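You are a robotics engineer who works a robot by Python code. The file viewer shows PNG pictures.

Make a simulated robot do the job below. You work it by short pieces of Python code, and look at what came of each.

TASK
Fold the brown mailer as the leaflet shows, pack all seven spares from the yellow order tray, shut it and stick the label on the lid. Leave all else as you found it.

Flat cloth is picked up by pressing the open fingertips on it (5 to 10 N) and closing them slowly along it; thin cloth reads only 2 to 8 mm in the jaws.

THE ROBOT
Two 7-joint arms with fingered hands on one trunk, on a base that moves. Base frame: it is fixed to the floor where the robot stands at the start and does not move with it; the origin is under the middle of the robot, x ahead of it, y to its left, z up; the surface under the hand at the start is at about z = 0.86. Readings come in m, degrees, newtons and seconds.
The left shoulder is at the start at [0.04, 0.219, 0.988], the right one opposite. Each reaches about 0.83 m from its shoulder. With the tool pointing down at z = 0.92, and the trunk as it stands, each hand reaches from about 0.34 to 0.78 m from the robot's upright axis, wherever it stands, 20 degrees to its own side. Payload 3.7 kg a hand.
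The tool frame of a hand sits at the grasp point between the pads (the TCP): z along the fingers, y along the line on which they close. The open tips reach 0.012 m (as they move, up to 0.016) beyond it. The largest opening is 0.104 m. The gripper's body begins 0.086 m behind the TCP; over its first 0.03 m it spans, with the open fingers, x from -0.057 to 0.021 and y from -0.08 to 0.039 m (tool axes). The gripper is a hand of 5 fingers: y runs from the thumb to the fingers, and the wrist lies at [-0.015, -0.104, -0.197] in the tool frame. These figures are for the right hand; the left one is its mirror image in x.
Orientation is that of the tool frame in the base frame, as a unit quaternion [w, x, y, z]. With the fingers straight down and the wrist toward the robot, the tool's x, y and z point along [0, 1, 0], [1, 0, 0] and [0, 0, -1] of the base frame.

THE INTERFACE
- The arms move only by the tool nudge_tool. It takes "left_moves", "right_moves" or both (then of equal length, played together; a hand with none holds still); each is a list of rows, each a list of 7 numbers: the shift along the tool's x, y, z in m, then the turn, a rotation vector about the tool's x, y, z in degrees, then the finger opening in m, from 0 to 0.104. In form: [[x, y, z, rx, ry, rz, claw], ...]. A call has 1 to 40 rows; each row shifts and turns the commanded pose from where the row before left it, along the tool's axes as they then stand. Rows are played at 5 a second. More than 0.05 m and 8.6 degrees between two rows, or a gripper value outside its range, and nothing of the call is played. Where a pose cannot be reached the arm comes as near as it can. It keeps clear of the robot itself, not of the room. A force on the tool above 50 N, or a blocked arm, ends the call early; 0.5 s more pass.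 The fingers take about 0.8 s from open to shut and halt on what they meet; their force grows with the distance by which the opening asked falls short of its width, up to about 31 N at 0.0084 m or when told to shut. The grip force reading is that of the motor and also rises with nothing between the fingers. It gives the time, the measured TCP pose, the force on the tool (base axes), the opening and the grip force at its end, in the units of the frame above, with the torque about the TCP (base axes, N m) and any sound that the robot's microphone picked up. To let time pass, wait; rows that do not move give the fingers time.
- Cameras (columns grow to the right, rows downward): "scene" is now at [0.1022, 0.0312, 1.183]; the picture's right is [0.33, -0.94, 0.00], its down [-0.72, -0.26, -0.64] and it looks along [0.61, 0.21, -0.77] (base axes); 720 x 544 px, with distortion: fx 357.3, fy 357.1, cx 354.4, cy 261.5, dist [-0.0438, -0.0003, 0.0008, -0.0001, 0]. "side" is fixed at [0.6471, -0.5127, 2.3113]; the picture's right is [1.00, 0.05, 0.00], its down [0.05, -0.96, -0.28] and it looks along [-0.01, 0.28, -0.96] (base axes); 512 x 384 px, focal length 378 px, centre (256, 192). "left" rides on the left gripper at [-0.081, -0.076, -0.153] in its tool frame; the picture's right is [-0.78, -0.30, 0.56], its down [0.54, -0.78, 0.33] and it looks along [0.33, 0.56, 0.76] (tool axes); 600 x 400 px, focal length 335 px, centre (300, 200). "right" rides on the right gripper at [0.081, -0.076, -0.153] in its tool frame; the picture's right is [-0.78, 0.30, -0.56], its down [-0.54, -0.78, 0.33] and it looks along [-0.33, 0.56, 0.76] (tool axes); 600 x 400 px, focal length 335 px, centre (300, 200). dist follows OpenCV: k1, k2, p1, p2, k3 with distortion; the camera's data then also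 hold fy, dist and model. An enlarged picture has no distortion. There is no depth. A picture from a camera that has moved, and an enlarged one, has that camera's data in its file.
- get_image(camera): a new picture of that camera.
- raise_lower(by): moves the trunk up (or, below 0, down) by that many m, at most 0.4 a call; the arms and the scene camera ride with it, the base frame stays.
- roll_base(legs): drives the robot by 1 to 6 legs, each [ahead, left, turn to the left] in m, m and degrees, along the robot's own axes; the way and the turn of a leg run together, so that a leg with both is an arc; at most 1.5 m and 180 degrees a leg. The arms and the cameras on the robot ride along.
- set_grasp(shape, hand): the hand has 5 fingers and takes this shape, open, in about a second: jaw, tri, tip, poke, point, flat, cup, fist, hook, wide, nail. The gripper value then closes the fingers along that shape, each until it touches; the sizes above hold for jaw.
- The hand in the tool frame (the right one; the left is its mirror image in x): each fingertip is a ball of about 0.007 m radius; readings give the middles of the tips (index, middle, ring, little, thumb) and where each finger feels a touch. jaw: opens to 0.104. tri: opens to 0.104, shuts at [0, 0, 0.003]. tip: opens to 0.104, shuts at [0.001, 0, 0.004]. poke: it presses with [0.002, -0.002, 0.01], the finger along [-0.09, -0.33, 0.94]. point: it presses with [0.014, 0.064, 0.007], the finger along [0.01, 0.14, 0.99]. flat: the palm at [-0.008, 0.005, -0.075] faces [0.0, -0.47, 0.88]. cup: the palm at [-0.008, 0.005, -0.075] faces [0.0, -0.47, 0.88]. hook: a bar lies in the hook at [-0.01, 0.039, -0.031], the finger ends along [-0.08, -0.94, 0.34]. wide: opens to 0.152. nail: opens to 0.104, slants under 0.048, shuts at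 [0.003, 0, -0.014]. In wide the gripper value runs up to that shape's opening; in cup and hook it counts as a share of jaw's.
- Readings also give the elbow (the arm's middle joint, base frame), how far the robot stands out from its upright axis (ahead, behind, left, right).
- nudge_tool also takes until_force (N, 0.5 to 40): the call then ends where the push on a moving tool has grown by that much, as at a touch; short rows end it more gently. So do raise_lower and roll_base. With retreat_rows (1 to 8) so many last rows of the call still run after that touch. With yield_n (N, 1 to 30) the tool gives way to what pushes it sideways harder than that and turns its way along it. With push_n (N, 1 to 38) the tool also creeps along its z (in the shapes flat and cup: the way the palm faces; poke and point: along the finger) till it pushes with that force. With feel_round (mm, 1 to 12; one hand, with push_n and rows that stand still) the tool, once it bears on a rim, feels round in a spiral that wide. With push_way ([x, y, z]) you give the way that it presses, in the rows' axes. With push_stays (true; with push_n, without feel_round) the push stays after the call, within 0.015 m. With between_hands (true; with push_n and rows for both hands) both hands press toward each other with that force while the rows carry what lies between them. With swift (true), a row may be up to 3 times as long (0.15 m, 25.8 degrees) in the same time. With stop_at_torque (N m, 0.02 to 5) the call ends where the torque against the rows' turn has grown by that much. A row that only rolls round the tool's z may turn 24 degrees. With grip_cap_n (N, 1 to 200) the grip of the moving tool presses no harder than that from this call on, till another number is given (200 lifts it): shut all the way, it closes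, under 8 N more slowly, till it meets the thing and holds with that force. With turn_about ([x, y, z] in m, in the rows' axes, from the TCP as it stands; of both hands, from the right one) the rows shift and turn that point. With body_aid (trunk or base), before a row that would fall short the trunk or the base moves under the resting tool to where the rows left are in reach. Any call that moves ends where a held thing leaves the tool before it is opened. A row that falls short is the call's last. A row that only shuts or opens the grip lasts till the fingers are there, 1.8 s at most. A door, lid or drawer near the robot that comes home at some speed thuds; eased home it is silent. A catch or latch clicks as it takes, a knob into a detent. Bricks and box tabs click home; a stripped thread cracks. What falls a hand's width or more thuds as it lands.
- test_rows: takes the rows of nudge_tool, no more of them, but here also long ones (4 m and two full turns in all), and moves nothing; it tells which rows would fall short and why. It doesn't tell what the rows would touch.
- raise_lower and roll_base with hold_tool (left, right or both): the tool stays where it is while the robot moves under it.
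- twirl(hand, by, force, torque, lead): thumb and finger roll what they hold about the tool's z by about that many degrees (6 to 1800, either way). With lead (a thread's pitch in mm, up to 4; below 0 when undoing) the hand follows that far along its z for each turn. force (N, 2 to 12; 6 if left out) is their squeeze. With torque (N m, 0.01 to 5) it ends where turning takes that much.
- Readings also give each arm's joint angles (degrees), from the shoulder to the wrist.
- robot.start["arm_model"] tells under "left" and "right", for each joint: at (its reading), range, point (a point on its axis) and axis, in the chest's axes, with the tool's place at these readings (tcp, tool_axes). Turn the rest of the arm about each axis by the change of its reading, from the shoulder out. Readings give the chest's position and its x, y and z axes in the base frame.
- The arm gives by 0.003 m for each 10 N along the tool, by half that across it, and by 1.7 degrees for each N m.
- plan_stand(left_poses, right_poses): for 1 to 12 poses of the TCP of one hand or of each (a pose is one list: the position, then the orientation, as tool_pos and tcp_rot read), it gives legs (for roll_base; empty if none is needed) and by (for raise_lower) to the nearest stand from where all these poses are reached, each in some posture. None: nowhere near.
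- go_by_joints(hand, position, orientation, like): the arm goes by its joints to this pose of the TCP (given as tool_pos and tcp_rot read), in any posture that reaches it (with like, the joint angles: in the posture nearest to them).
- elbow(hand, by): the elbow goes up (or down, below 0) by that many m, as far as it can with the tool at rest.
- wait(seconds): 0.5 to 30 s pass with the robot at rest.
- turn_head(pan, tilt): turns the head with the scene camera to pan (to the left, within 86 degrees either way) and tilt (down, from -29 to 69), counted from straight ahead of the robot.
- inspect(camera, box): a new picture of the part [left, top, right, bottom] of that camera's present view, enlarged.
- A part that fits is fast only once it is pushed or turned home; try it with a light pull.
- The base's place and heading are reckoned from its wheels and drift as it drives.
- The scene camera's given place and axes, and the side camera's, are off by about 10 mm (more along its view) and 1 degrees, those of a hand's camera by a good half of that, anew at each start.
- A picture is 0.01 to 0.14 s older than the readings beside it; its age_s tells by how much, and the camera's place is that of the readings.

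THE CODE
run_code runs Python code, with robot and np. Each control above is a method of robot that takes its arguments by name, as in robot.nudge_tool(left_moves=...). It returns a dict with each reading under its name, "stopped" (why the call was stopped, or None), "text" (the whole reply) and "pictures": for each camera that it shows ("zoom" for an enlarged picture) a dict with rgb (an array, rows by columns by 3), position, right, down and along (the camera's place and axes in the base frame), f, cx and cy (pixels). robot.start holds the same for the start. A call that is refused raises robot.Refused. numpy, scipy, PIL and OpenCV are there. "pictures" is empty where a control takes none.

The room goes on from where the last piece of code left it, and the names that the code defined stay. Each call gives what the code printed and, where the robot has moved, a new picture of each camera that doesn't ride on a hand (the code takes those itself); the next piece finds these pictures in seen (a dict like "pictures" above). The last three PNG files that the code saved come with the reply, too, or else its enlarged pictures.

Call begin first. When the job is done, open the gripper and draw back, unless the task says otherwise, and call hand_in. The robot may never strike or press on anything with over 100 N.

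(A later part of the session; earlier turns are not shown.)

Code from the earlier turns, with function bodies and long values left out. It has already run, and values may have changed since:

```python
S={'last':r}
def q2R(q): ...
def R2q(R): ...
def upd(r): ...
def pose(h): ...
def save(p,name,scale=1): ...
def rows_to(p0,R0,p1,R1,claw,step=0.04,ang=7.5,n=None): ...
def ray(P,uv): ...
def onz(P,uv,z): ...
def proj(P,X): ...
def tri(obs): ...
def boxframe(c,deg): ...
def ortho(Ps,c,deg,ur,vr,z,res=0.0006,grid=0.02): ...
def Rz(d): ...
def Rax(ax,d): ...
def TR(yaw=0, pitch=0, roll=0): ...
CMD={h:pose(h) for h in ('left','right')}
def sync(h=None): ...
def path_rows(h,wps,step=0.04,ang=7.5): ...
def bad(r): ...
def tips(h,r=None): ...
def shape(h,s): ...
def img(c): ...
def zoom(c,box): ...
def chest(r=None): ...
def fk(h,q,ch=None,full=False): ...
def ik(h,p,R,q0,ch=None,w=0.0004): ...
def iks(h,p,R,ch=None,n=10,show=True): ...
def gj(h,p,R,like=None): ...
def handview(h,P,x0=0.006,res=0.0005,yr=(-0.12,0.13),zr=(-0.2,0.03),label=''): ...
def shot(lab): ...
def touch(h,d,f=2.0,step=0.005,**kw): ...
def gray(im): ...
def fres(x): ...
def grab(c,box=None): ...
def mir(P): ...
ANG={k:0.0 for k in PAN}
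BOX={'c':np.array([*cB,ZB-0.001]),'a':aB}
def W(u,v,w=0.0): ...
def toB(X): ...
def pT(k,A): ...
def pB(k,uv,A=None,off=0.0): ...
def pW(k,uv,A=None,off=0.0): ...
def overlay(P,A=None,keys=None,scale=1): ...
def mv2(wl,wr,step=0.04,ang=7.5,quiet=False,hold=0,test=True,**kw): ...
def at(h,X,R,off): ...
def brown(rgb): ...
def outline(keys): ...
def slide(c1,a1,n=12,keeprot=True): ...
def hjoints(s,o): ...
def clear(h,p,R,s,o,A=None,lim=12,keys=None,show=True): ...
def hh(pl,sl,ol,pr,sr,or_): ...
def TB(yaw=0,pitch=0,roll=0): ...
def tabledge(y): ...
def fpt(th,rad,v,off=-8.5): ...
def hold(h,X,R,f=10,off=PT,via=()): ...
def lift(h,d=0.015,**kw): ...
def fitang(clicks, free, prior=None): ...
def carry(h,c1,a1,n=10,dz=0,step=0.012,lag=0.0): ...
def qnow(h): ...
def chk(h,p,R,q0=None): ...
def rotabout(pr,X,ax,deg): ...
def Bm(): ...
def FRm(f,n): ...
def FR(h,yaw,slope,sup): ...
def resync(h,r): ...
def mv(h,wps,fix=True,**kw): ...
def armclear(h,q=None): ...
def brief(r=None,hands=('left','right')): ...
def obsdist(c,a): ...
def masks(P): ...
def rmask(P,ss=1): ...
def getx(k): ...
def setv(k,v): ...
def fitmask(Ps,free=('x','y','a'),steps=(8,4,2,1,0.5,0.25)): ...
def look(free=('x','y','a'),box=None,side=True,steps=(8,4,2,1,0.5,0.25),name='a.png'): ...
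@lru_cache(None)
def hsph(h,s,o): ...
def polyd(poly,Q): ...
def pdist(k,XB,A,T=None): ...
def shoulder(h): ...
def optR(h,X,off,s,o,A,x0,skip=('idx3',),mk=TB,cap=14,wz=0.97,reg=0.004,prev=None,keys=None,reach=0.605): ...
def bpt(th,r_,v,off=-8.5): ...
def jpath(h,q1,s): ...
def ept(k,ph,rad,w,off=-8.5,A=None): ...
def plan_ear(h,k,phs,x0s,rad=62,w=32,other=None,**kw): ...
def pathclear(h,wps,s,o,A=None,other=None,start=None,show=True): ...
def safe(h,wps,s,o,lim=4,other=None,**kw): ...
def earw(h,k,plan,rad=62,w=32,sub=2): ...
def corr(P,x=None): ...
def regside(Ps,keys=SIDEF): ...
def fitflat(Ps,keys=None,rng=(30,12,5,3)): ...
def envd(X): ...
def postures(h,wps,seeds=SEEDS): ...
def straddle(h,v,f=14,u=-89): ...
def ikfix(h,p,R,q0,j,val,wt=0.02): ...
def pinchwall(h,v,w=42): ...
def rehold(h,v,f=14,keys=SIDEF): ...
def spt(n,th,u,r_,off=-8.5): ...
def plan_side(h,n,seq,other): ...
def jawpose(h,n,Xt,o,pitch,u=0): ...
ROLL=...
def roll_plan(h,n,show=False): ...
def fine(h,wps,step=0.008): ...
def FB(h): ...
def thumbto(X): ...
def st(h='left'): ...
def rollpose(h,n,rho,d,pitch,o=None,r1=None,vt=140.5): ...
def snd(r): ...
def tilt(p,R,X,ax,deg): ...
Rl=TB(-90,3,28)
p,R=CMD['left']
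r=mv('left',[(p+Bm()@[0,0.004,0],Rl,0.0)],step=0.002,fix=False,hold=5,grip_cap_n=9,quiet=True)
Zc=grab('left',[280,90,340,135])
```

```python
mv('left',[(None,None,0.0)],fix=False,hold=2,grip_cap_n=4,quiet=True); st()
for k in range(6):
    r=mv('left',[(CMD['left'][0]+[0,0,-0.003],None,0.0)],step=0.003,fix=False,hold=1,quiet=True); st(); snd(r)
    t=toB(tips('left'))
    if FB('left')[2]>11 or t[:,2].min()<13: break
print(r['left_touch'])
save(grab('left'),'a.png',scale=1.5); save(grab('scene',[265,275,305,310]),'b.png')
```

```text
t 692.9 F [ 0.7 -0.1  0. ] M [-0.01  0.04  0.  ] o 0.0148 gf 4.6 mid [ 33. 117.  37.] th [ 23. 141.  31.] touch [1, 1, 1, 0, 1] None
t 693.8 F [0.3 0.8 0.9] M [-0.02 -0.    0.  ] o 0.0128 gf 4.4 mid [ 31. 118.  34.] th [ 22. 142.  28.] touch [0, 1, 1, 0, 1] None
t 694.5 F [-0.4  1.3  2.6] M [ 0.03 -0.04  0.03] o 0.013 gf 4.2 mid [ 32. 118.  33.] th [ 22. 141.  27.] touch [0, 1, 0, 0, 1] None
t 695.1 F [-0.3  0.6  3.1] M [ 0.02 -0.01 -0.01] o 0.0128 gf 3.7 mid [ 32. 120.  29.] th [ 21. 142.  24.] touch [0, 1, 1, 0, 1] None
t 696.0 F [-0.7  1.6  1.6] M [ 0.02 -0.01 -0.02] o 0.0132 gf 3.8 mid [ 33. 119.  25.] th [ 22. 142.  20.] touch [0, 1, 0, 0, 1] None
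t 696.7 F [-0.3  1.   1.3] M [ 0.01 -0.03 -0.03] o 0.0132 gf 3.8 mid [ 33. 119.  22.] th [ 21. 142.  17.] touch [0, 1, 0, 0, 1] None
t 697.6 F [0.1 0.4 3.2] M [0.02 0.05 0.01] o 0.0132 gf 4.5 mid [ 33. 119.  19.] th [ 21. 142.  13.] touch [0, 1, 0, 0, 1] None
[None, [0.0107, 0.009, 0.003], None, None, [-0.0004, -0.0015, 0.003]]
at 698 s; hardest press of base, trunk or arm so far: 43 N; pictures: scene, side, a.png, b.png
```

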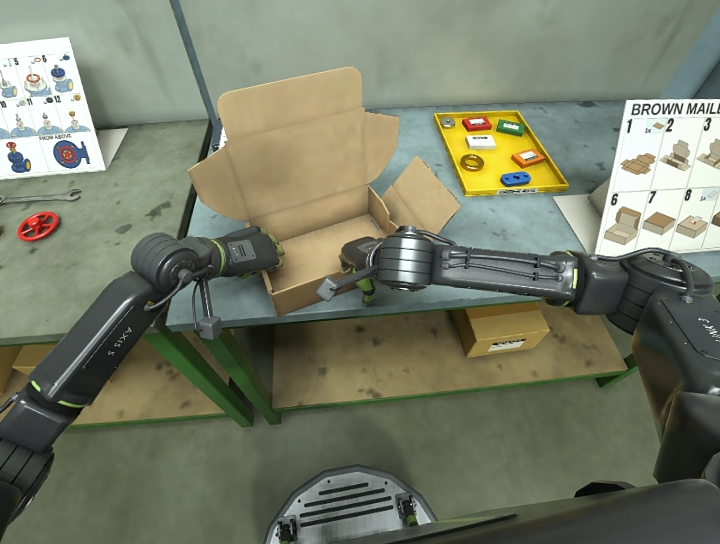

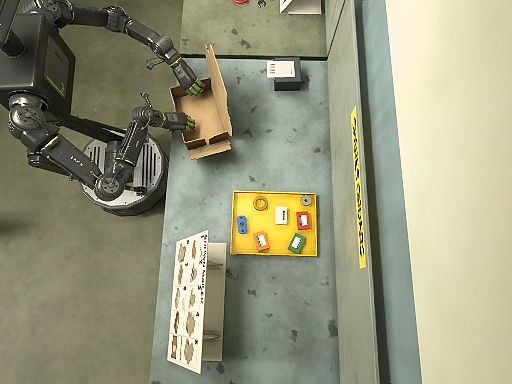

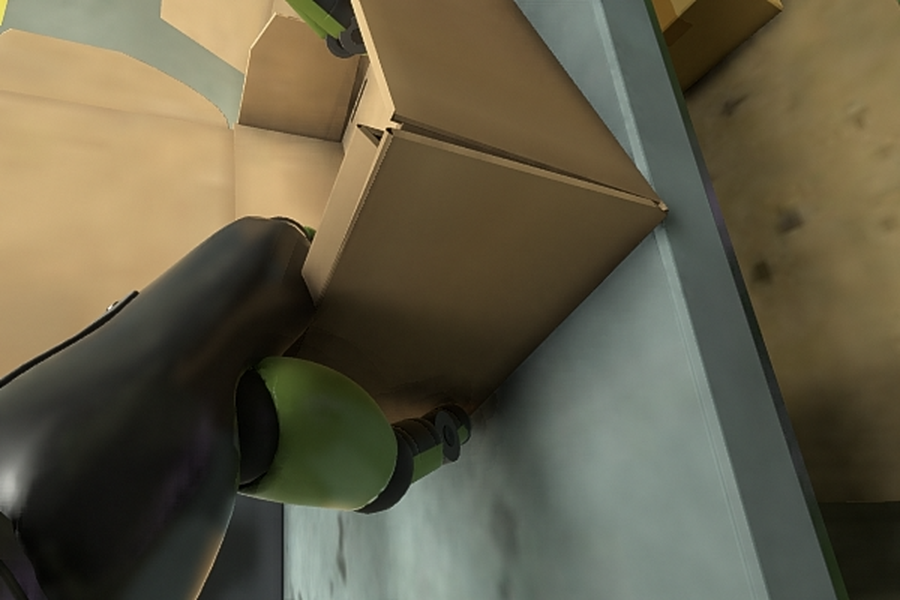

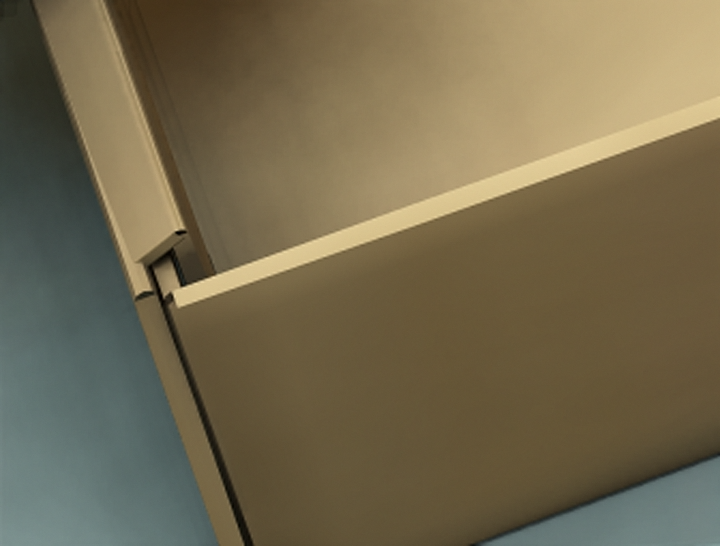

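```python
Rl=TB(-90,3,34)
mv('left',[(CMD['left'][0]+[0,0,0.006],Rl,0.0)],ang=2,fix=False,hold=1,quiet=True); st()
for k in range(6):
    r=mv('left',[(CMD['left'][0]+[0,0,-0.002],None,0.0)],step=0.002,fix=False,hold=2,quiet=True); st(); snd(r)
    t=toB(tips('left'))
    if 'click' in r['text']: print('CLICK',r['text'][-300:])
    if FB('left')[2]>12 or t[:,2].min()<10: break
print(r['left_touch'], t.round(0).tolist())
save(grab('left'),'a.png',scale=1.5); save(grab('scene',[265,275,305,310]),'b.png')
```

```text
t 698.9 F [-1.1  0.3  0.7] M [0.04 0.08 0.  ] o 0.0131 gf 3.3 mid [ 33. 120.  26.] th [ 22. 143.  19.] touch [0, 1, 0, 0, 1] None
t 699.5 F [-2.1  0.3  2.5] M [0.06 0.11 0.03] o 0.0131 gf 3.8 mid [ 33. 118.  26.] th [ 22. 141.  19.] touch [0, 1, 0, 0, 1] None
t 700.4 F [-2.   0.9  5.5] M [0.04 0.17 0.08] o 0.0132 gf 4.0 mid [ 33. 118.  26.] th [ 22. 142.  19.] touch [0, 1, 0, 0, 1] None
t 701.2 F [-0.1  0.4  6.4] M [0.08 0.3  0.04] o 0.0133 gf 4.3 mid [ 33. 119.  23.] th [ 23. 143.  17.] touch [0, 1, 0, 0, 1] None
t 701.9 F [ 0.5  0.9 10. ] M [0.11 0.44 0.09] o 0.0133 gf 4.3 mid [ 33. 119.  23.] th [ 23. 143.  16.] touch [0, 1, 0, 0, 1] None
t 702.8 F [ 0.1  0.1 13. ] M [0.16 0.61 0.12] o 0.0132 gf 3.9 mid [ 32. 118.  23.] th [ 22. 142.  16.] touch [0, 1, 0, 0, 1] None
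[None, [0.0107, 0.0091, 0.004], None, None, [-0.0001, -0.003, 0.0034]] [[18.0, 116.0, 13.0], [32.0, 118.0, 23.0], [45.0, 117.0, 34.0], [50.0, 118.0, 53.0], [22.0, 142.0, 16.0]]
at 703 s; hardest press of base, trunk or arm so far: 43 N; pictures: scene, side, a.png, b.png
```

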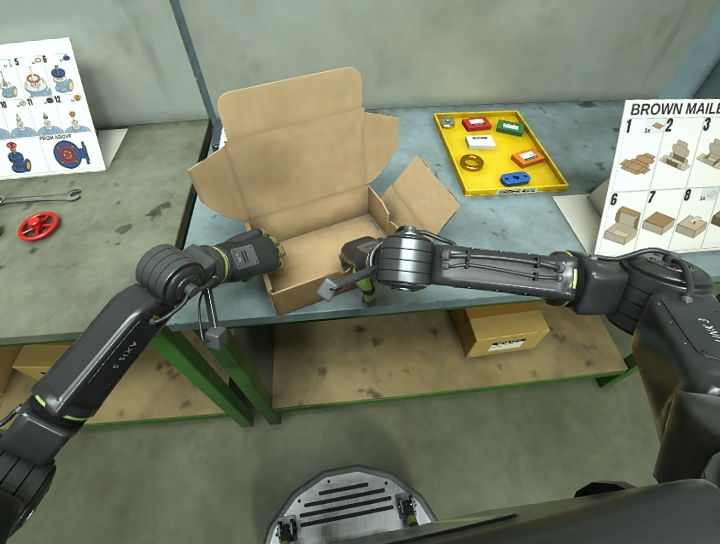

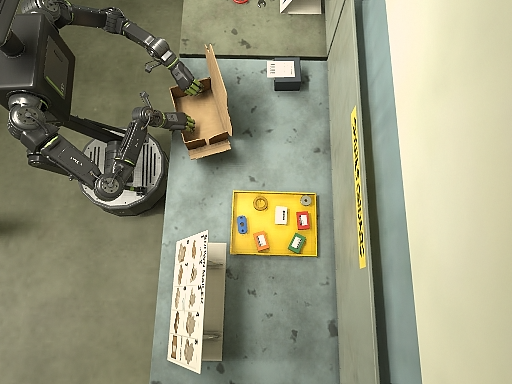

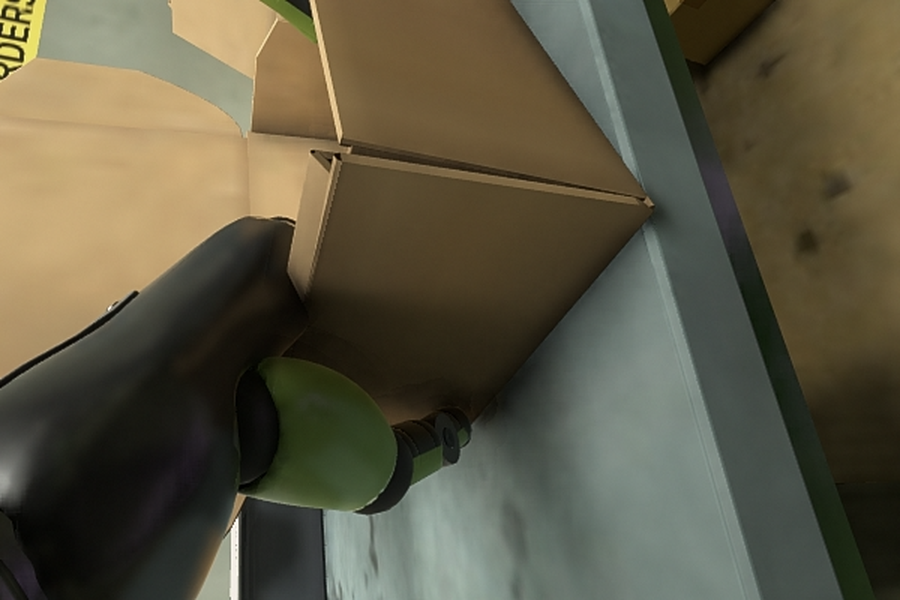

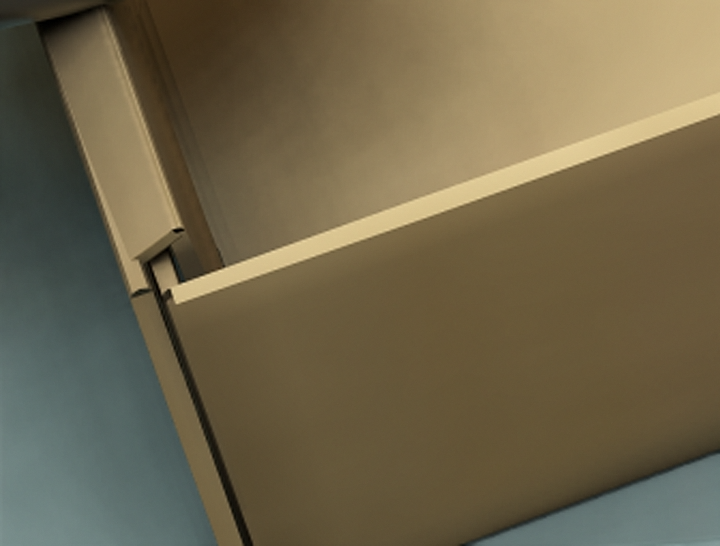

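```python
def snd(r):
    L=[l for l in r['text'].split('\n') if not l.startswith(('left','right','clock','trunk','robot x','stands','chest','head pan','hardest','stops so'))]
    if L: print('   >>',L)
for cap in (10,18,28):
    r=mv('left',[(None,None,0.0)],fix=False,hold=4,grip_cap_n=cap,quiet=True); st(); snd(r)
    if 'click' in r['text']: break
save(grab('left',[180,80,260,140]),'a.png'); save(grab('scene',[265,275,305,310]),'b.png')
```

```text
t 704.0 F [-0.5  1.7 12. ] M [0.25 0.53 0.2 ] o 0.0125 gf 9.8 mid [ 33. 122.  22.] th [ 23. 142.  16.] touch [1, 1, 1, 0, 1] None
t 705.1 F [-0.4  1.6 10.7] M [0.29 0.52 0.15] o 0.0099 gf 18.5 mid [ 33. 122.  22.] th [ 23. 142.  16.] touch [1, 1, 1, 1, 1] None
t 706.2 F [-0.2  0.5 11.6] M [0.34 0.54 0.14] o 0.0096 gf 28.4 mid [ 32. 123.  21.] th [ 23. 142.  16.] touch [1, 1, 1, 1, 1] None
at 706 s; hardest press of base, trunk or arm so far: 43 N; pictures: scene, side, a.png, b.png
```

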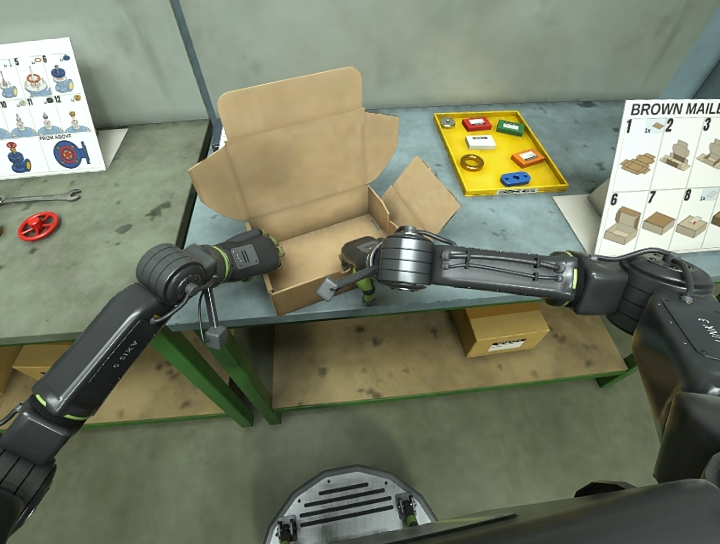

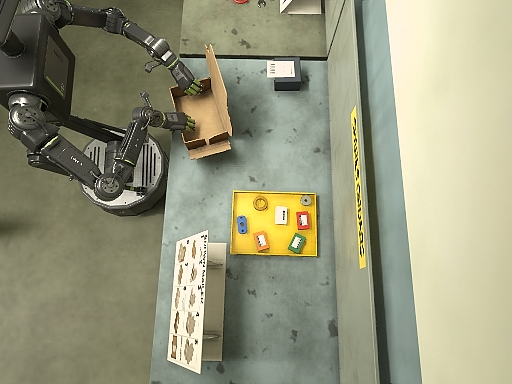

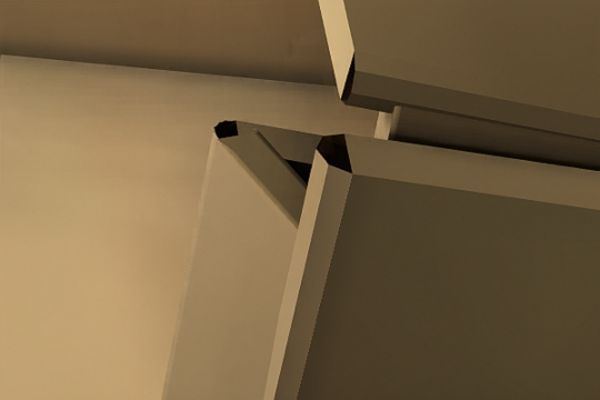

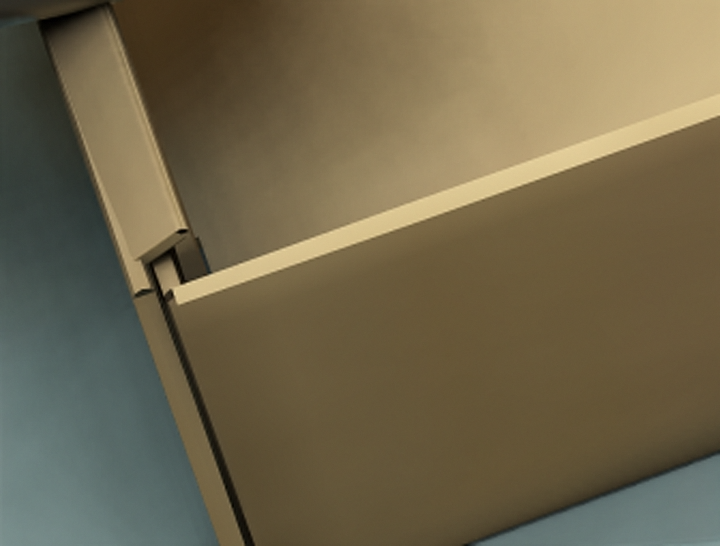

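```python
r=mv('left',[(None,None,0.0)],fix=False,hold=2,grip_cap_n=8,quiet=True); st(); snd(r)
for k in range(5):
    r=mv('left',[(CMD['left'][0]+[0,0,-0.002],None,0.0)],step=0.002,fix=False,hold=2,quiet=True); st(); snd(r)
    t=toB(tips('left'))
    if 'click' in r['text'] or FB('left')[2]>25 or t[:,2].min()<9: break
print(r['left_touch'], t.round(0).tolist())
save(grab('left',[180,80,260,140]),'a.png'); save(grab('scene',[265,275,305,310]),'b.png')
```

```text
t 707.3 F [ 0.5  1.4 11.8] M [0.21 0.55 0.13] o 0.0101 gf 8.7 mid [ 33. 122.  22.] th [ 23. 143.  16.] touch [1, 1, 1, 1, 1] None
t 708.1 F [-1.7  1.5 14.4] M [0.27 0.56 0.15] o 0.0087 gf 7.8 mid [ 33. 122.  22.] th [ 23. 143.  16.] touch [1, 1, 1, 1, 1] None
t 709.1 F [-0.6  0.9 18. ] M [0.27 0.73 0.24] o 0.0101 gf 7.8 mid [ 33. 122.  23.] th [ 23. 143.  17.] touch [1, 1, 1, 1, 1] None
t 709.9 F [-1.8  1.2 19.3] M [0.3  0.77 0.24] o 0.0096 gf 8.0 mid [ 32. 121.  19.] th [ 23. 142.  14.] touch [1, 1, 1, 1, 1] None
t 710.7 F [-1.4  2.9 20.1] M [0.33 0.8  0.26] o 0.0097 gf 7.9 mid [ 33. 122.  20.] th [ 23. 142.  15.] touch [1, 1, 1, 1, 1] None
t 711.5 F [-2.5  2.5 22.6] M [0.31 0.91 0.27] o 0.0097 gf 8.0 mid [ 33. 122.  20.] th [ 23. 142.  14.] touch [1, 1, 1, 1, 1] None
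   >> ['heard: click, click']
[[-0.0057, 0.0067, 0.0022], [0.0116, 0.0079, 0.0034], [0.0271, 0.0079, 0.0005], [0.042, 0.0092, -0.0117], [0.0016, -0.0031, 0.0027]] [[18.0, 123.0, 11.0], [33.0, 122.0, 20.0], [45.0, 121.0, 32.0], [50.0, 122.0, 50.0], [23.0, 142.0, 14.0]]
at 712 s; hardest press of base, trunk or arm so far: 43 N; pictures: scene, side, a.png, b.png
```

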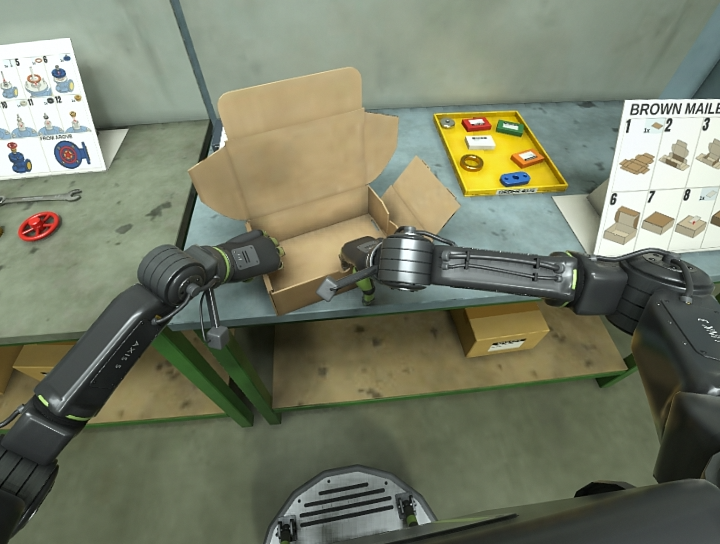

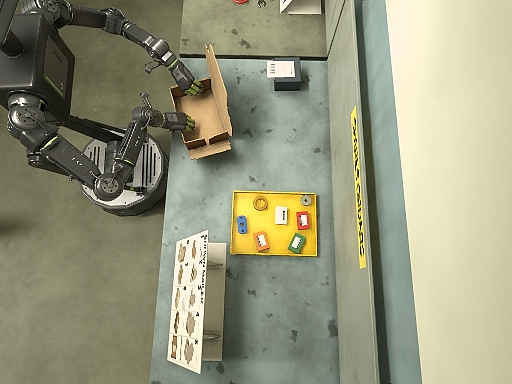

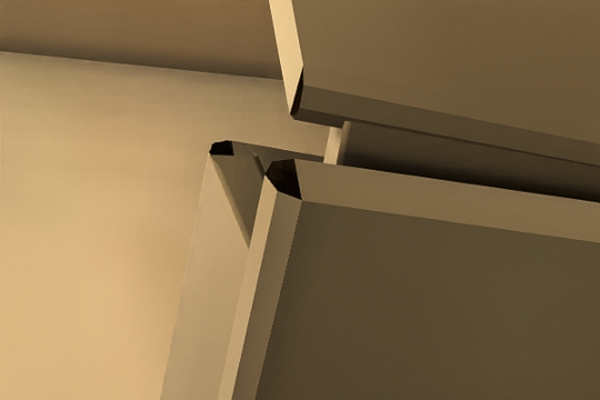

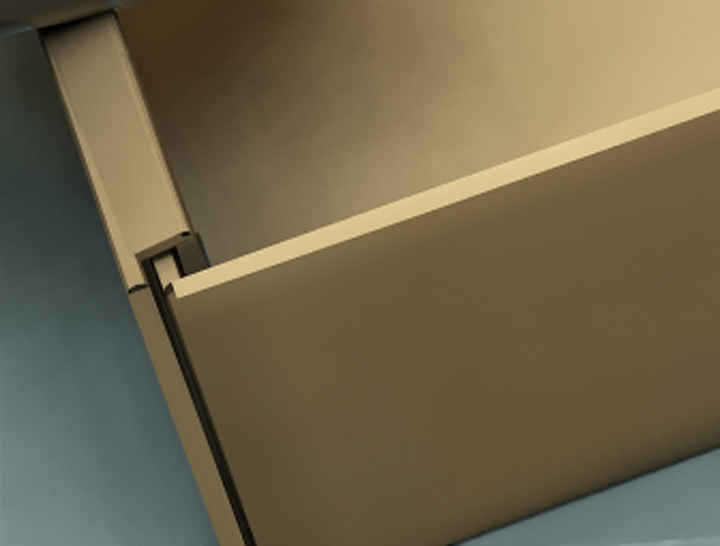

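```python
r=mv('left',[(None,None,0.04)],fix=False,hold=2,quiet=True); snd(r)
p,R=pose('left'); CMD['left']=(CMD['left'][0],CMD['left'][1])
r=mv('left',[(p+[0,0,0.03],R,0.05),(p+Bm()@[-0.02,0.0,0.10],R,0.05)],fix=False,quiet=True); snd(r); st(); sync('left')
r=mv('left',[(W(-60,200,200),TB(-50,0,0),0.05)],quiet=False); snd(r)
ANG.update(sideL=90,rimL=90,inL=90)
save(overlay(grab('scene',[230,130,470,330])),'a.png'); save(grab('scene',[240,200,340,330]),'b.png'); save(grab('right'),'c.png',scale=1.5)
```

```text
resync left 14.9 1.7
resync left 15.8 1.5
t 716.4 F [-1.2  0.5 -0.2] M [ 0.02 -0.02 -0.02] o 0.0476 gf 0.0 mid [ 12. 103. 106.] th [  2. 167.  97.] touch [] None
TEST left left hand would fall short: row 7 (row 7: joint 6, 7 at its end (1 is at the shoulder); short by 0.02 m and 8.0 degrees; another posture of the arm reaches the last pose; with body_aid the robot looks for a place from which the rows are in reach)
left fingertips at the last pose, as now bent (base frame): [[0.295, 0.362, 1.059], [0.304, 0.376, 1.059], [0.312, 0.391, 1.063], [0.322, 0.402, 1.075], [0.243, 0.399, 1.06]]
Traceback (most recent call last):
  File "code147", line 4, in <module>
    r=mv('left',[(W(-60,200,200),TB(-50,0,0),0.05)],quiet=False); snd(r)
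  File "code57", line 8, in mv
    r=_mv(h,wps,**kw)
  File "code13", line 23, in mv
    if not t.startswith('every row'): print('TEST',h,t); raise RuntimeError('unreachable')
                                                         ^^^^^^^^^^^^^^^^^^^^^^^^^^^^^^^^^
RuntimeError: unreachable
at 716 s; hardest press of base, trunk or arm so far: 43 N; pictures: scene, side
```

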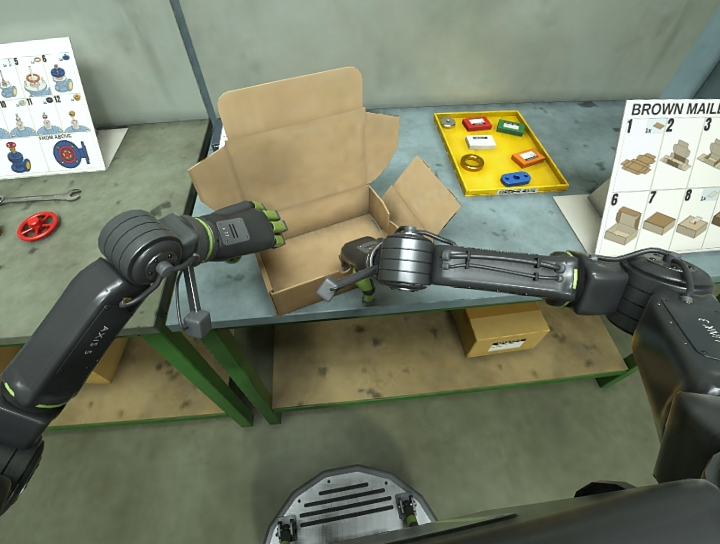

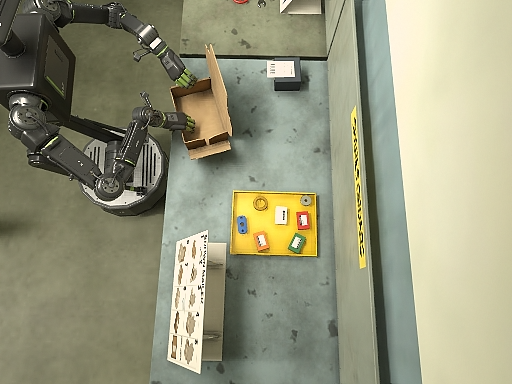

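```python
ANG.update(sideL=90,rimL=90,inL=90)
p,R=CMD['left']
mv('left',[(np.array([0.25,0.45,1.10]),R,0.05)])
tgt=np.array([0.22,0.45,1.12]); postures('left',[(tgt,TR(-10))])
save(overlay(grab('scene',[230,130,470,330])),'a.png'); save(grab('scene',[240,200,340,330]),'b.png')
```

```text
t 717.9 stopped: None
  left [0.2471, 0.4515, 1.099] y [ 0.34 -0.94  0.06] z [ 0.54  0.15 -0.83] F [1.6, 0.6, 0.7] open 0.0477 gf 0.0 J [35.9, 56.6, -14.2, 135.3, -106.9, 77.9, 149.6] el [-0.0339, 0.7024, 1.0916]
  > right_touch: [-, [-0.0085, 0.0336, 0.0116], -, -, -]
   armclear [(319, 868)]
resync left 3.4 0.3
0 margin 9 arm [425 840] [101.  68. -80. 135.  78. -78.  53.] -> [101.  68. -80. 135.  78. -78.  53.]
1 margin 9 arm [428 840] [ 105.   69.  -84.  135. -102.   77. -126.] -> [ 105.   69.  -84.  135. -102.   77. -126.]
2 margin 9 arm [433 840] [-26. 121.  39. 135.  85. -53.  58.] -> [-26. 121.  39. 135.  85. -53.  58.]
at 719 s; hardest press of base, trunk or arm so far: 43 N; pictures: scene, side, a.png, b.png
```

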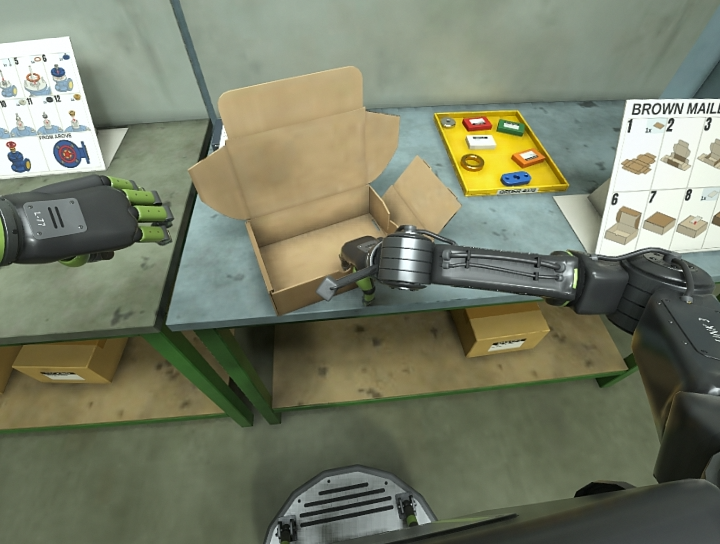

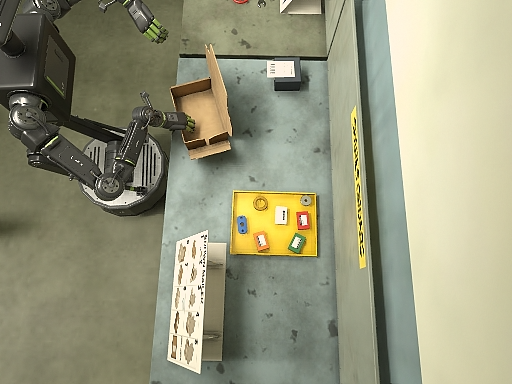

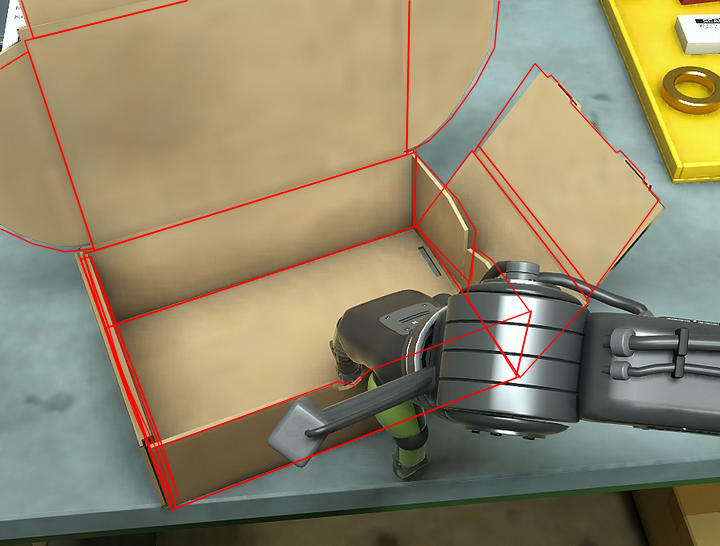

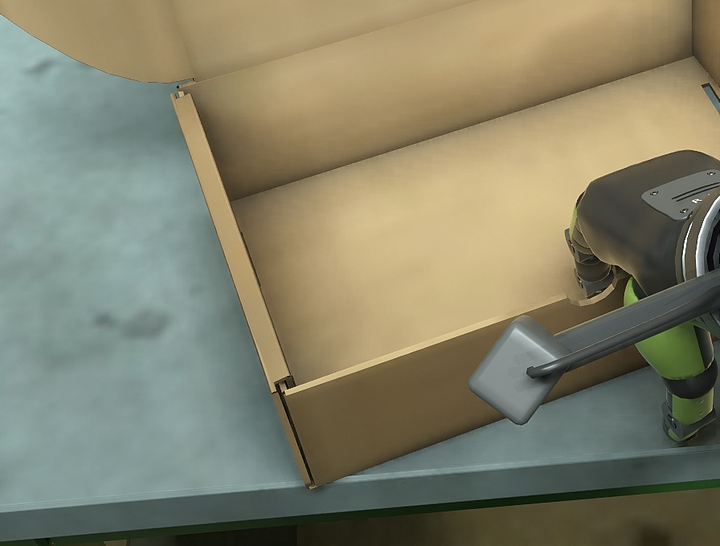

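```python
tgt=np.array([0.25,0.56,1.10]); qs=postures('left',[(tgt,TR(0))])
q=[x for x in qs if x[5]<0 and x[0]>30][0]
if jpath('left',q,('jaw',0.05))>60:
    gj('left',tgt,TR(0),like=q)
else:
    for t in np.linspace(0,1,8): print(fk('left',qnow('left')+(q-qnow('left'))*t)[0].round(2))
```

```text
0 margin 19 arm [404 883] [ 86.  79. -70. 125.  75. -75.  41.] -> [ 86.  79. -70. 125.  75. -75.  41.]
1 margin 19 arm [405 883] [  92.   80.  -77.  125. -105.   74. -139.] -> [  92.   80.  -77.  125. -105.   74. -139.]
2 margin 19 arm [406 883] [-18. 112.  22. 125.  83. -52.  46.] -> [-18. 112.  22. 125.  83. -52.  46.]
joint path: env 228 arm 314 box 131
t 723.5 stopped: None
  left [0.2496, 0.5604, 1.0997] y [ 1. -0.  0.] z [-0. -0. -1.] F [-0.7, 0.0, 0.2] open 0.0477 gf 0.1 J [75.6, 78.6, -59.7, 124.6, 73.1, -76.4, 40.6] el [-0.08, 0.7447, 1.2212]
  > right_touch: [-, [-0.009, 0.0338, 0.0118], -, -, -]
   armclear [(405, 884)]
at 723 s; hardest press of base, trunk or arm so far: 43 N; pictures: scene, side
```

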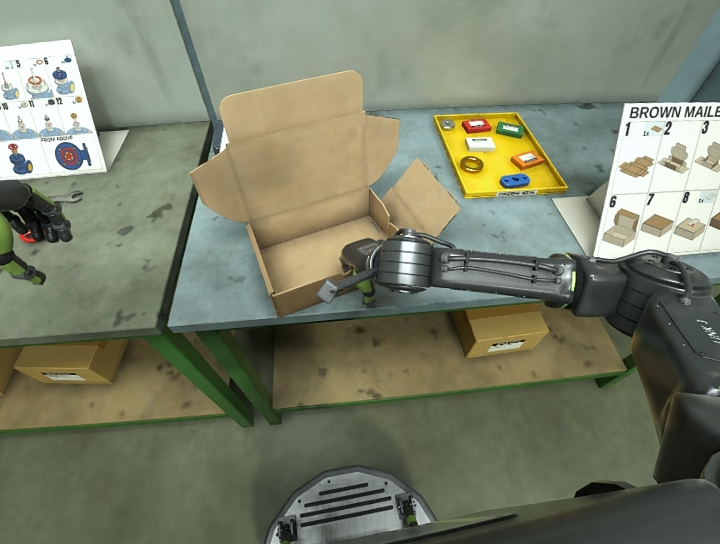

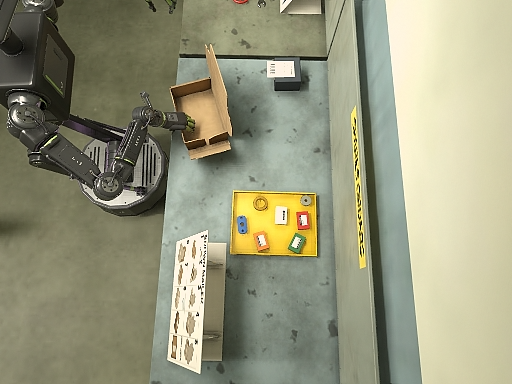

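```python
print(obsdist(np.array([0.40,0.22]),-8),obsdist(np.array([0.40,0.22]),-20),obsdist(np.array([0.40,0.215]),5))
pinchwall('right',-25); st('right')
P=look(free=('x','y','a'),name='a.png'); print(BOX['c'],BOX['a'])
```

```text
{'disp': 164, 'tray': 162, 'leaf': 304} {'disp': 134, 'tray': 184, 'leaf': 299} {'disp': 199, 'tray': 148, 'leaf': 302}
resync right 9.7 1.1
t 728.7 F [-0.3  0.2 -0.2] M [ 0.01 -0.04 -0.03] o 0.0001 gf 22.3 mid [-82. -35.  37.] th [-94. -22.  39.] touch [1, 1, 1, 0, 1] None
{'x': 412.3, 'y': 190.0, 'a': 5.1}
{'x': 408.8, 'y': 204.5, 'a': 7.5}
[0.4088 0.2045 0.8627] 7.484938593767466
at 729 s; hardest press of base, trunk or arm so far: 43 N; pictures: scene, side, a.png, s_a.png
```

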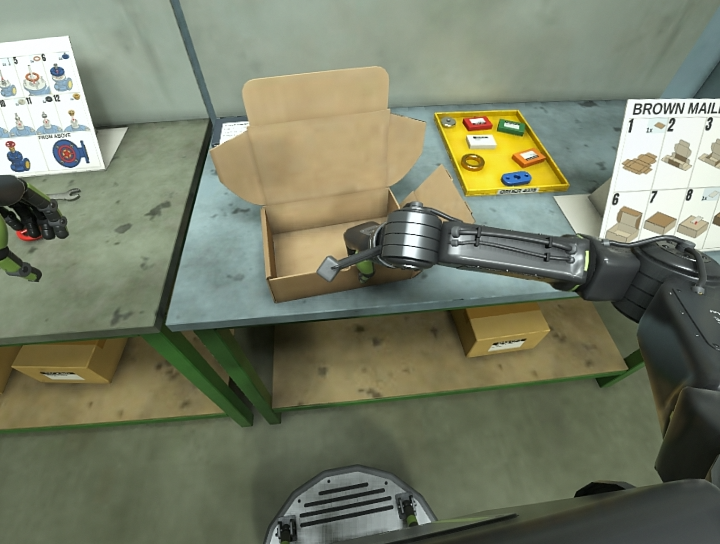

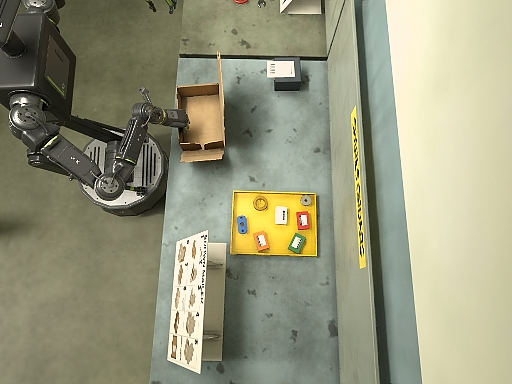

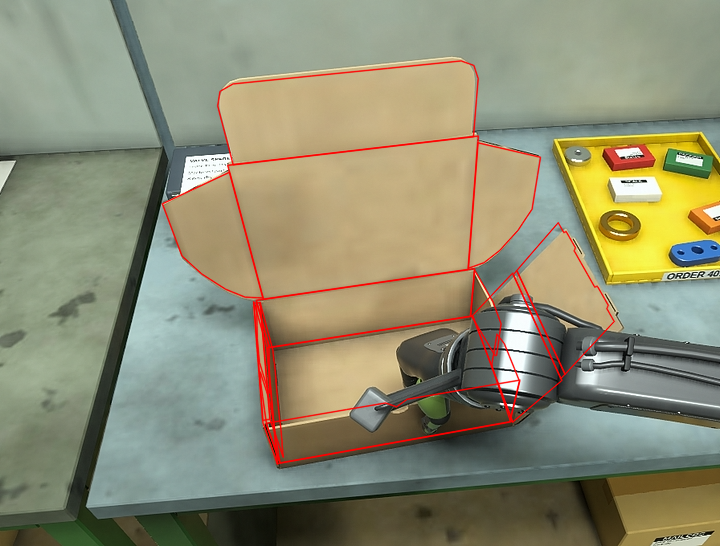

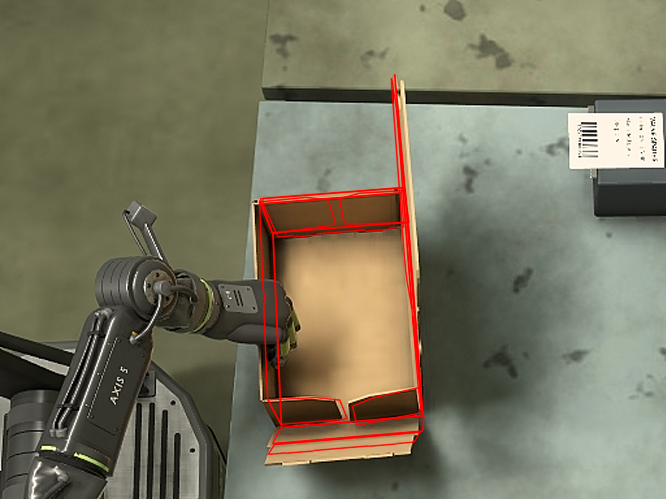

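```python
ANG['lid']=-3; ANG['back']=87
carry('right',(0.397,0.215),-8)
mv('right',[(None,None,0.06)],hold=2,quiet=True,fix=False); sync('right')
mv('right',[(CMD['right'][0]+[0,0,0.10],None,0.06),(np.array([0.28,-0.10,1.08]),TR(30),0.06)])
P=look(free=('x','y','a','lid','sideR'),name='a.png'); print(BOX['c'],BOX['a'])
```

```text
{'disp': 188, 'tray': 139, 'leaf': 294} {'disp': 182, 'tray': 142, 'leaf': 299} {'disp': 175, 'tray': 146, 'leaf': 301} {'disp': 169, 'tray': 153, 'leaf': 300} {'disp': 162, 'tray': 160, 'leaf': 299} t 731.3 stopped: None
  right [0.3047, 0.1986, 0.9053] y [ 1.    0.08 -0.  ] z [-0.  0. -1.] F [0.4, -0.6, 0.5] open 0.0001 gf 22.1 J [56.9, 28.0, -76.7, 114.6, 25.6, -92.0, 78.4] el [0.1671, -0.1137, 1.0707]
  > right_touch: [[0.0056, -0.0004, 0.0045], [-0.0101, -0.0035, 0.004], [-0.0255, -0.005, 0.0001], -, [0.0, -0.0038, 0.0022]]
   armclear [(169, 256)]
t 736.4 stopped: None
  right [0.2808, -0.1003, 1.0796] y [0.87 0.5  0.  ] z [ 0.  0. -1.] F [0.4, 0.5, -0.2] open 0.0603 gf 0.0 J [57.4, 91.3, -46.8, 121.3, 92.2, -61.8, 7.0] el [-0.0479, -0.3205, 1.231]
   armclear [(373, 300)]
{'x': 390.0, 'y': 213.0, 'a': -4.8}
{'x': 391.5, 'y': 223.2, 'a': -4.4, 'lid': -3.0, 'sideR': 50.0}
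[0.3915 0.2233 0.8627] -4.3999999999999995
at 736 s; hardest press of base, trunk or arm so far: 43 N; pictures: scene, side, a.png, s_a.png
```

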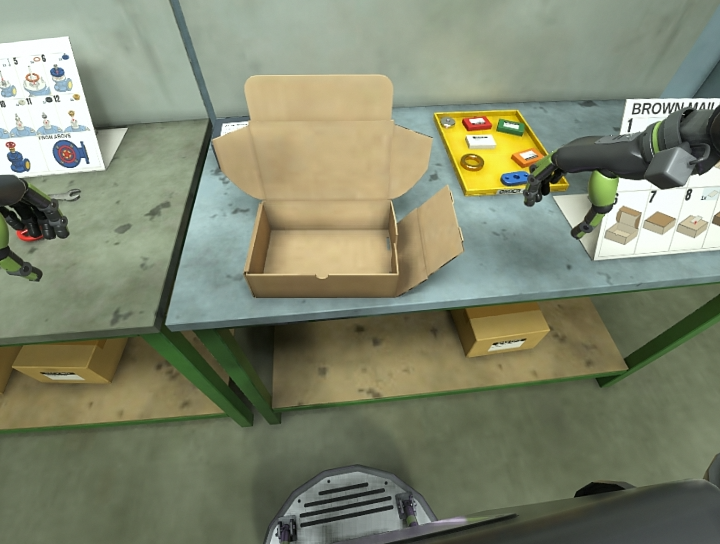

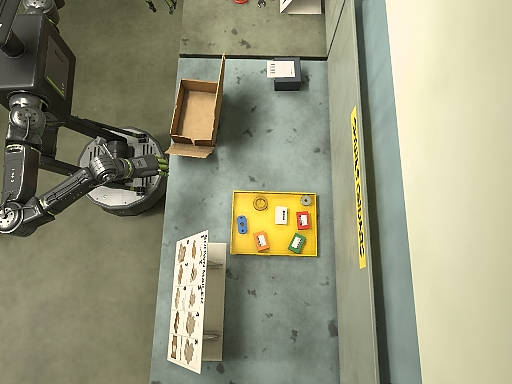

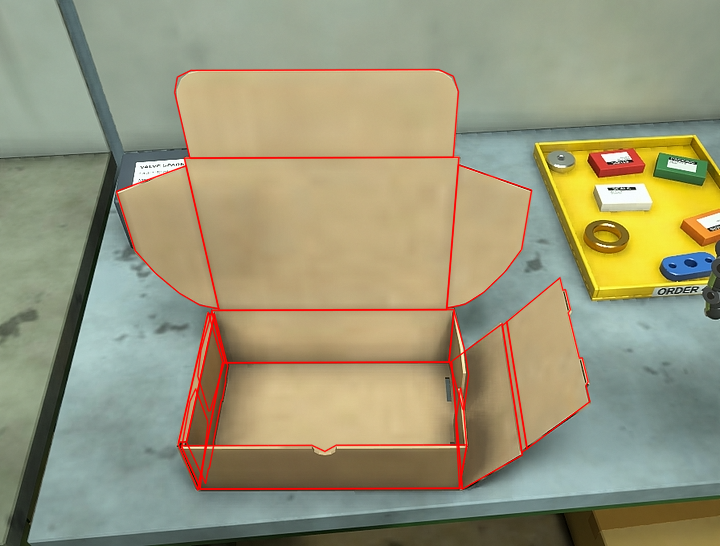

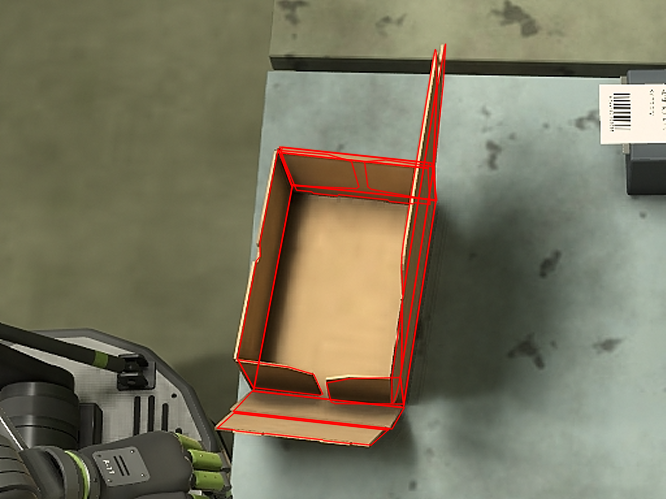

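```python
Zr=grab('scene',[370,190,430,300]); save(overlay(Zr),'a.png')
RW=roll_plan('right','R')
for w,r_ in zip(RW,ROLL): print(r_,toB(w[0]).round(0),round(w[2],4))
pre=(RW[0][0]+Bm()@[0,-0.02,0.03],RW[0][1],0.055)
qs=postures('right',[pre]+RW)
Rr_=TB(90,3,-34); print((Bm().T@Rr_[:,2]).round(2))
postures('right',[(W(22,-128,34),Rr_),(W(22,-128,14),Rr_)])
postures('left',[(W(-89,20,125),TB(0)),(W(-89,20,10),TB(0))],seeds=[])
```

```text
(34, 0, 66, 48, 0.055) [ -11. -288.   55.] 0.055
(48, 0, 66, 48, 0.055) [ -11. -265.   84.] 0.055
(62, 2, 66, 44, 0.055) [ -11. -235.  110.] 0.055
(76, 5, 65, 38, 0.055) [ -11. -200.  128.] 0.055
(88, 10, 63, 32, 0.055) [ -11. -165.  134.] 0.055
(90, 30, 61, 28, 0.055) [ -11. -139.  129.] 0.055
(90, 50, 59, 24, 0.063) [ -11. -126.  117.] 0.063
(90, 70, 58, 21, 0.063) [ -11. -113.  101.] 0.063
(90, 88, 58, 19, None) [ -11. -106.   85.] 0.0619
(90, 104, 58, 15, None) [ -11. -105.   71.] 0.0617
(90, 120, 57, 11, None) [ -11. -107.   57.] 0.0561
(90, 135, 56, 7, None) [ -11. -111.   47.] 0.0477
(90, 150, 55, 4, None) [ -11. -116.   39.] 0.0369
(90, 162, 54, 2, None) [ -11. -121.   34.] 0.0268
(90, 172, 53, 0, None) [ -11. -125.   31.] 0.0179
0 margin 14 arm [64  0] [  36.   43.  -13.   46.  126. -101.  -96.] -> [ 57.  41. -62.  82.  93. -66. -51.]
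1 margin 24 arm [64  0] [ 53.  56. -70.  46. -12.  91.  68.] -> [ 70.  44. -83.  82. -74.  56. 127.]
[ 0.56  0.04 -0.83]
0 margin 43 arm [133 241] [ 47.  50. -62. 101.  64. -37. -47.] -> [ 37.  45. -50.  99.  62. -41. -54.]
1 margin 8 arm [135 244] [  96.   47. -129.  101. -151.    8. -163.] -> [  90.   47. -126.   99. -153.    8. -164.]
2 margin 43 arm [124 247] [  34.   43.  -42.  101. -119.   48.  124.] -> [  28.   38.  -35.   99. -121.   50.  119.]
0 margin 31 arm [172 572] [ 89.  23. -96. 113.  49. -80.  86.] -> [ 61.  22. -86. 106.  26. -80.  77.]
at 736 s; hardest press of base, trunk or arm so far: 43 N; pictures: a.png
```

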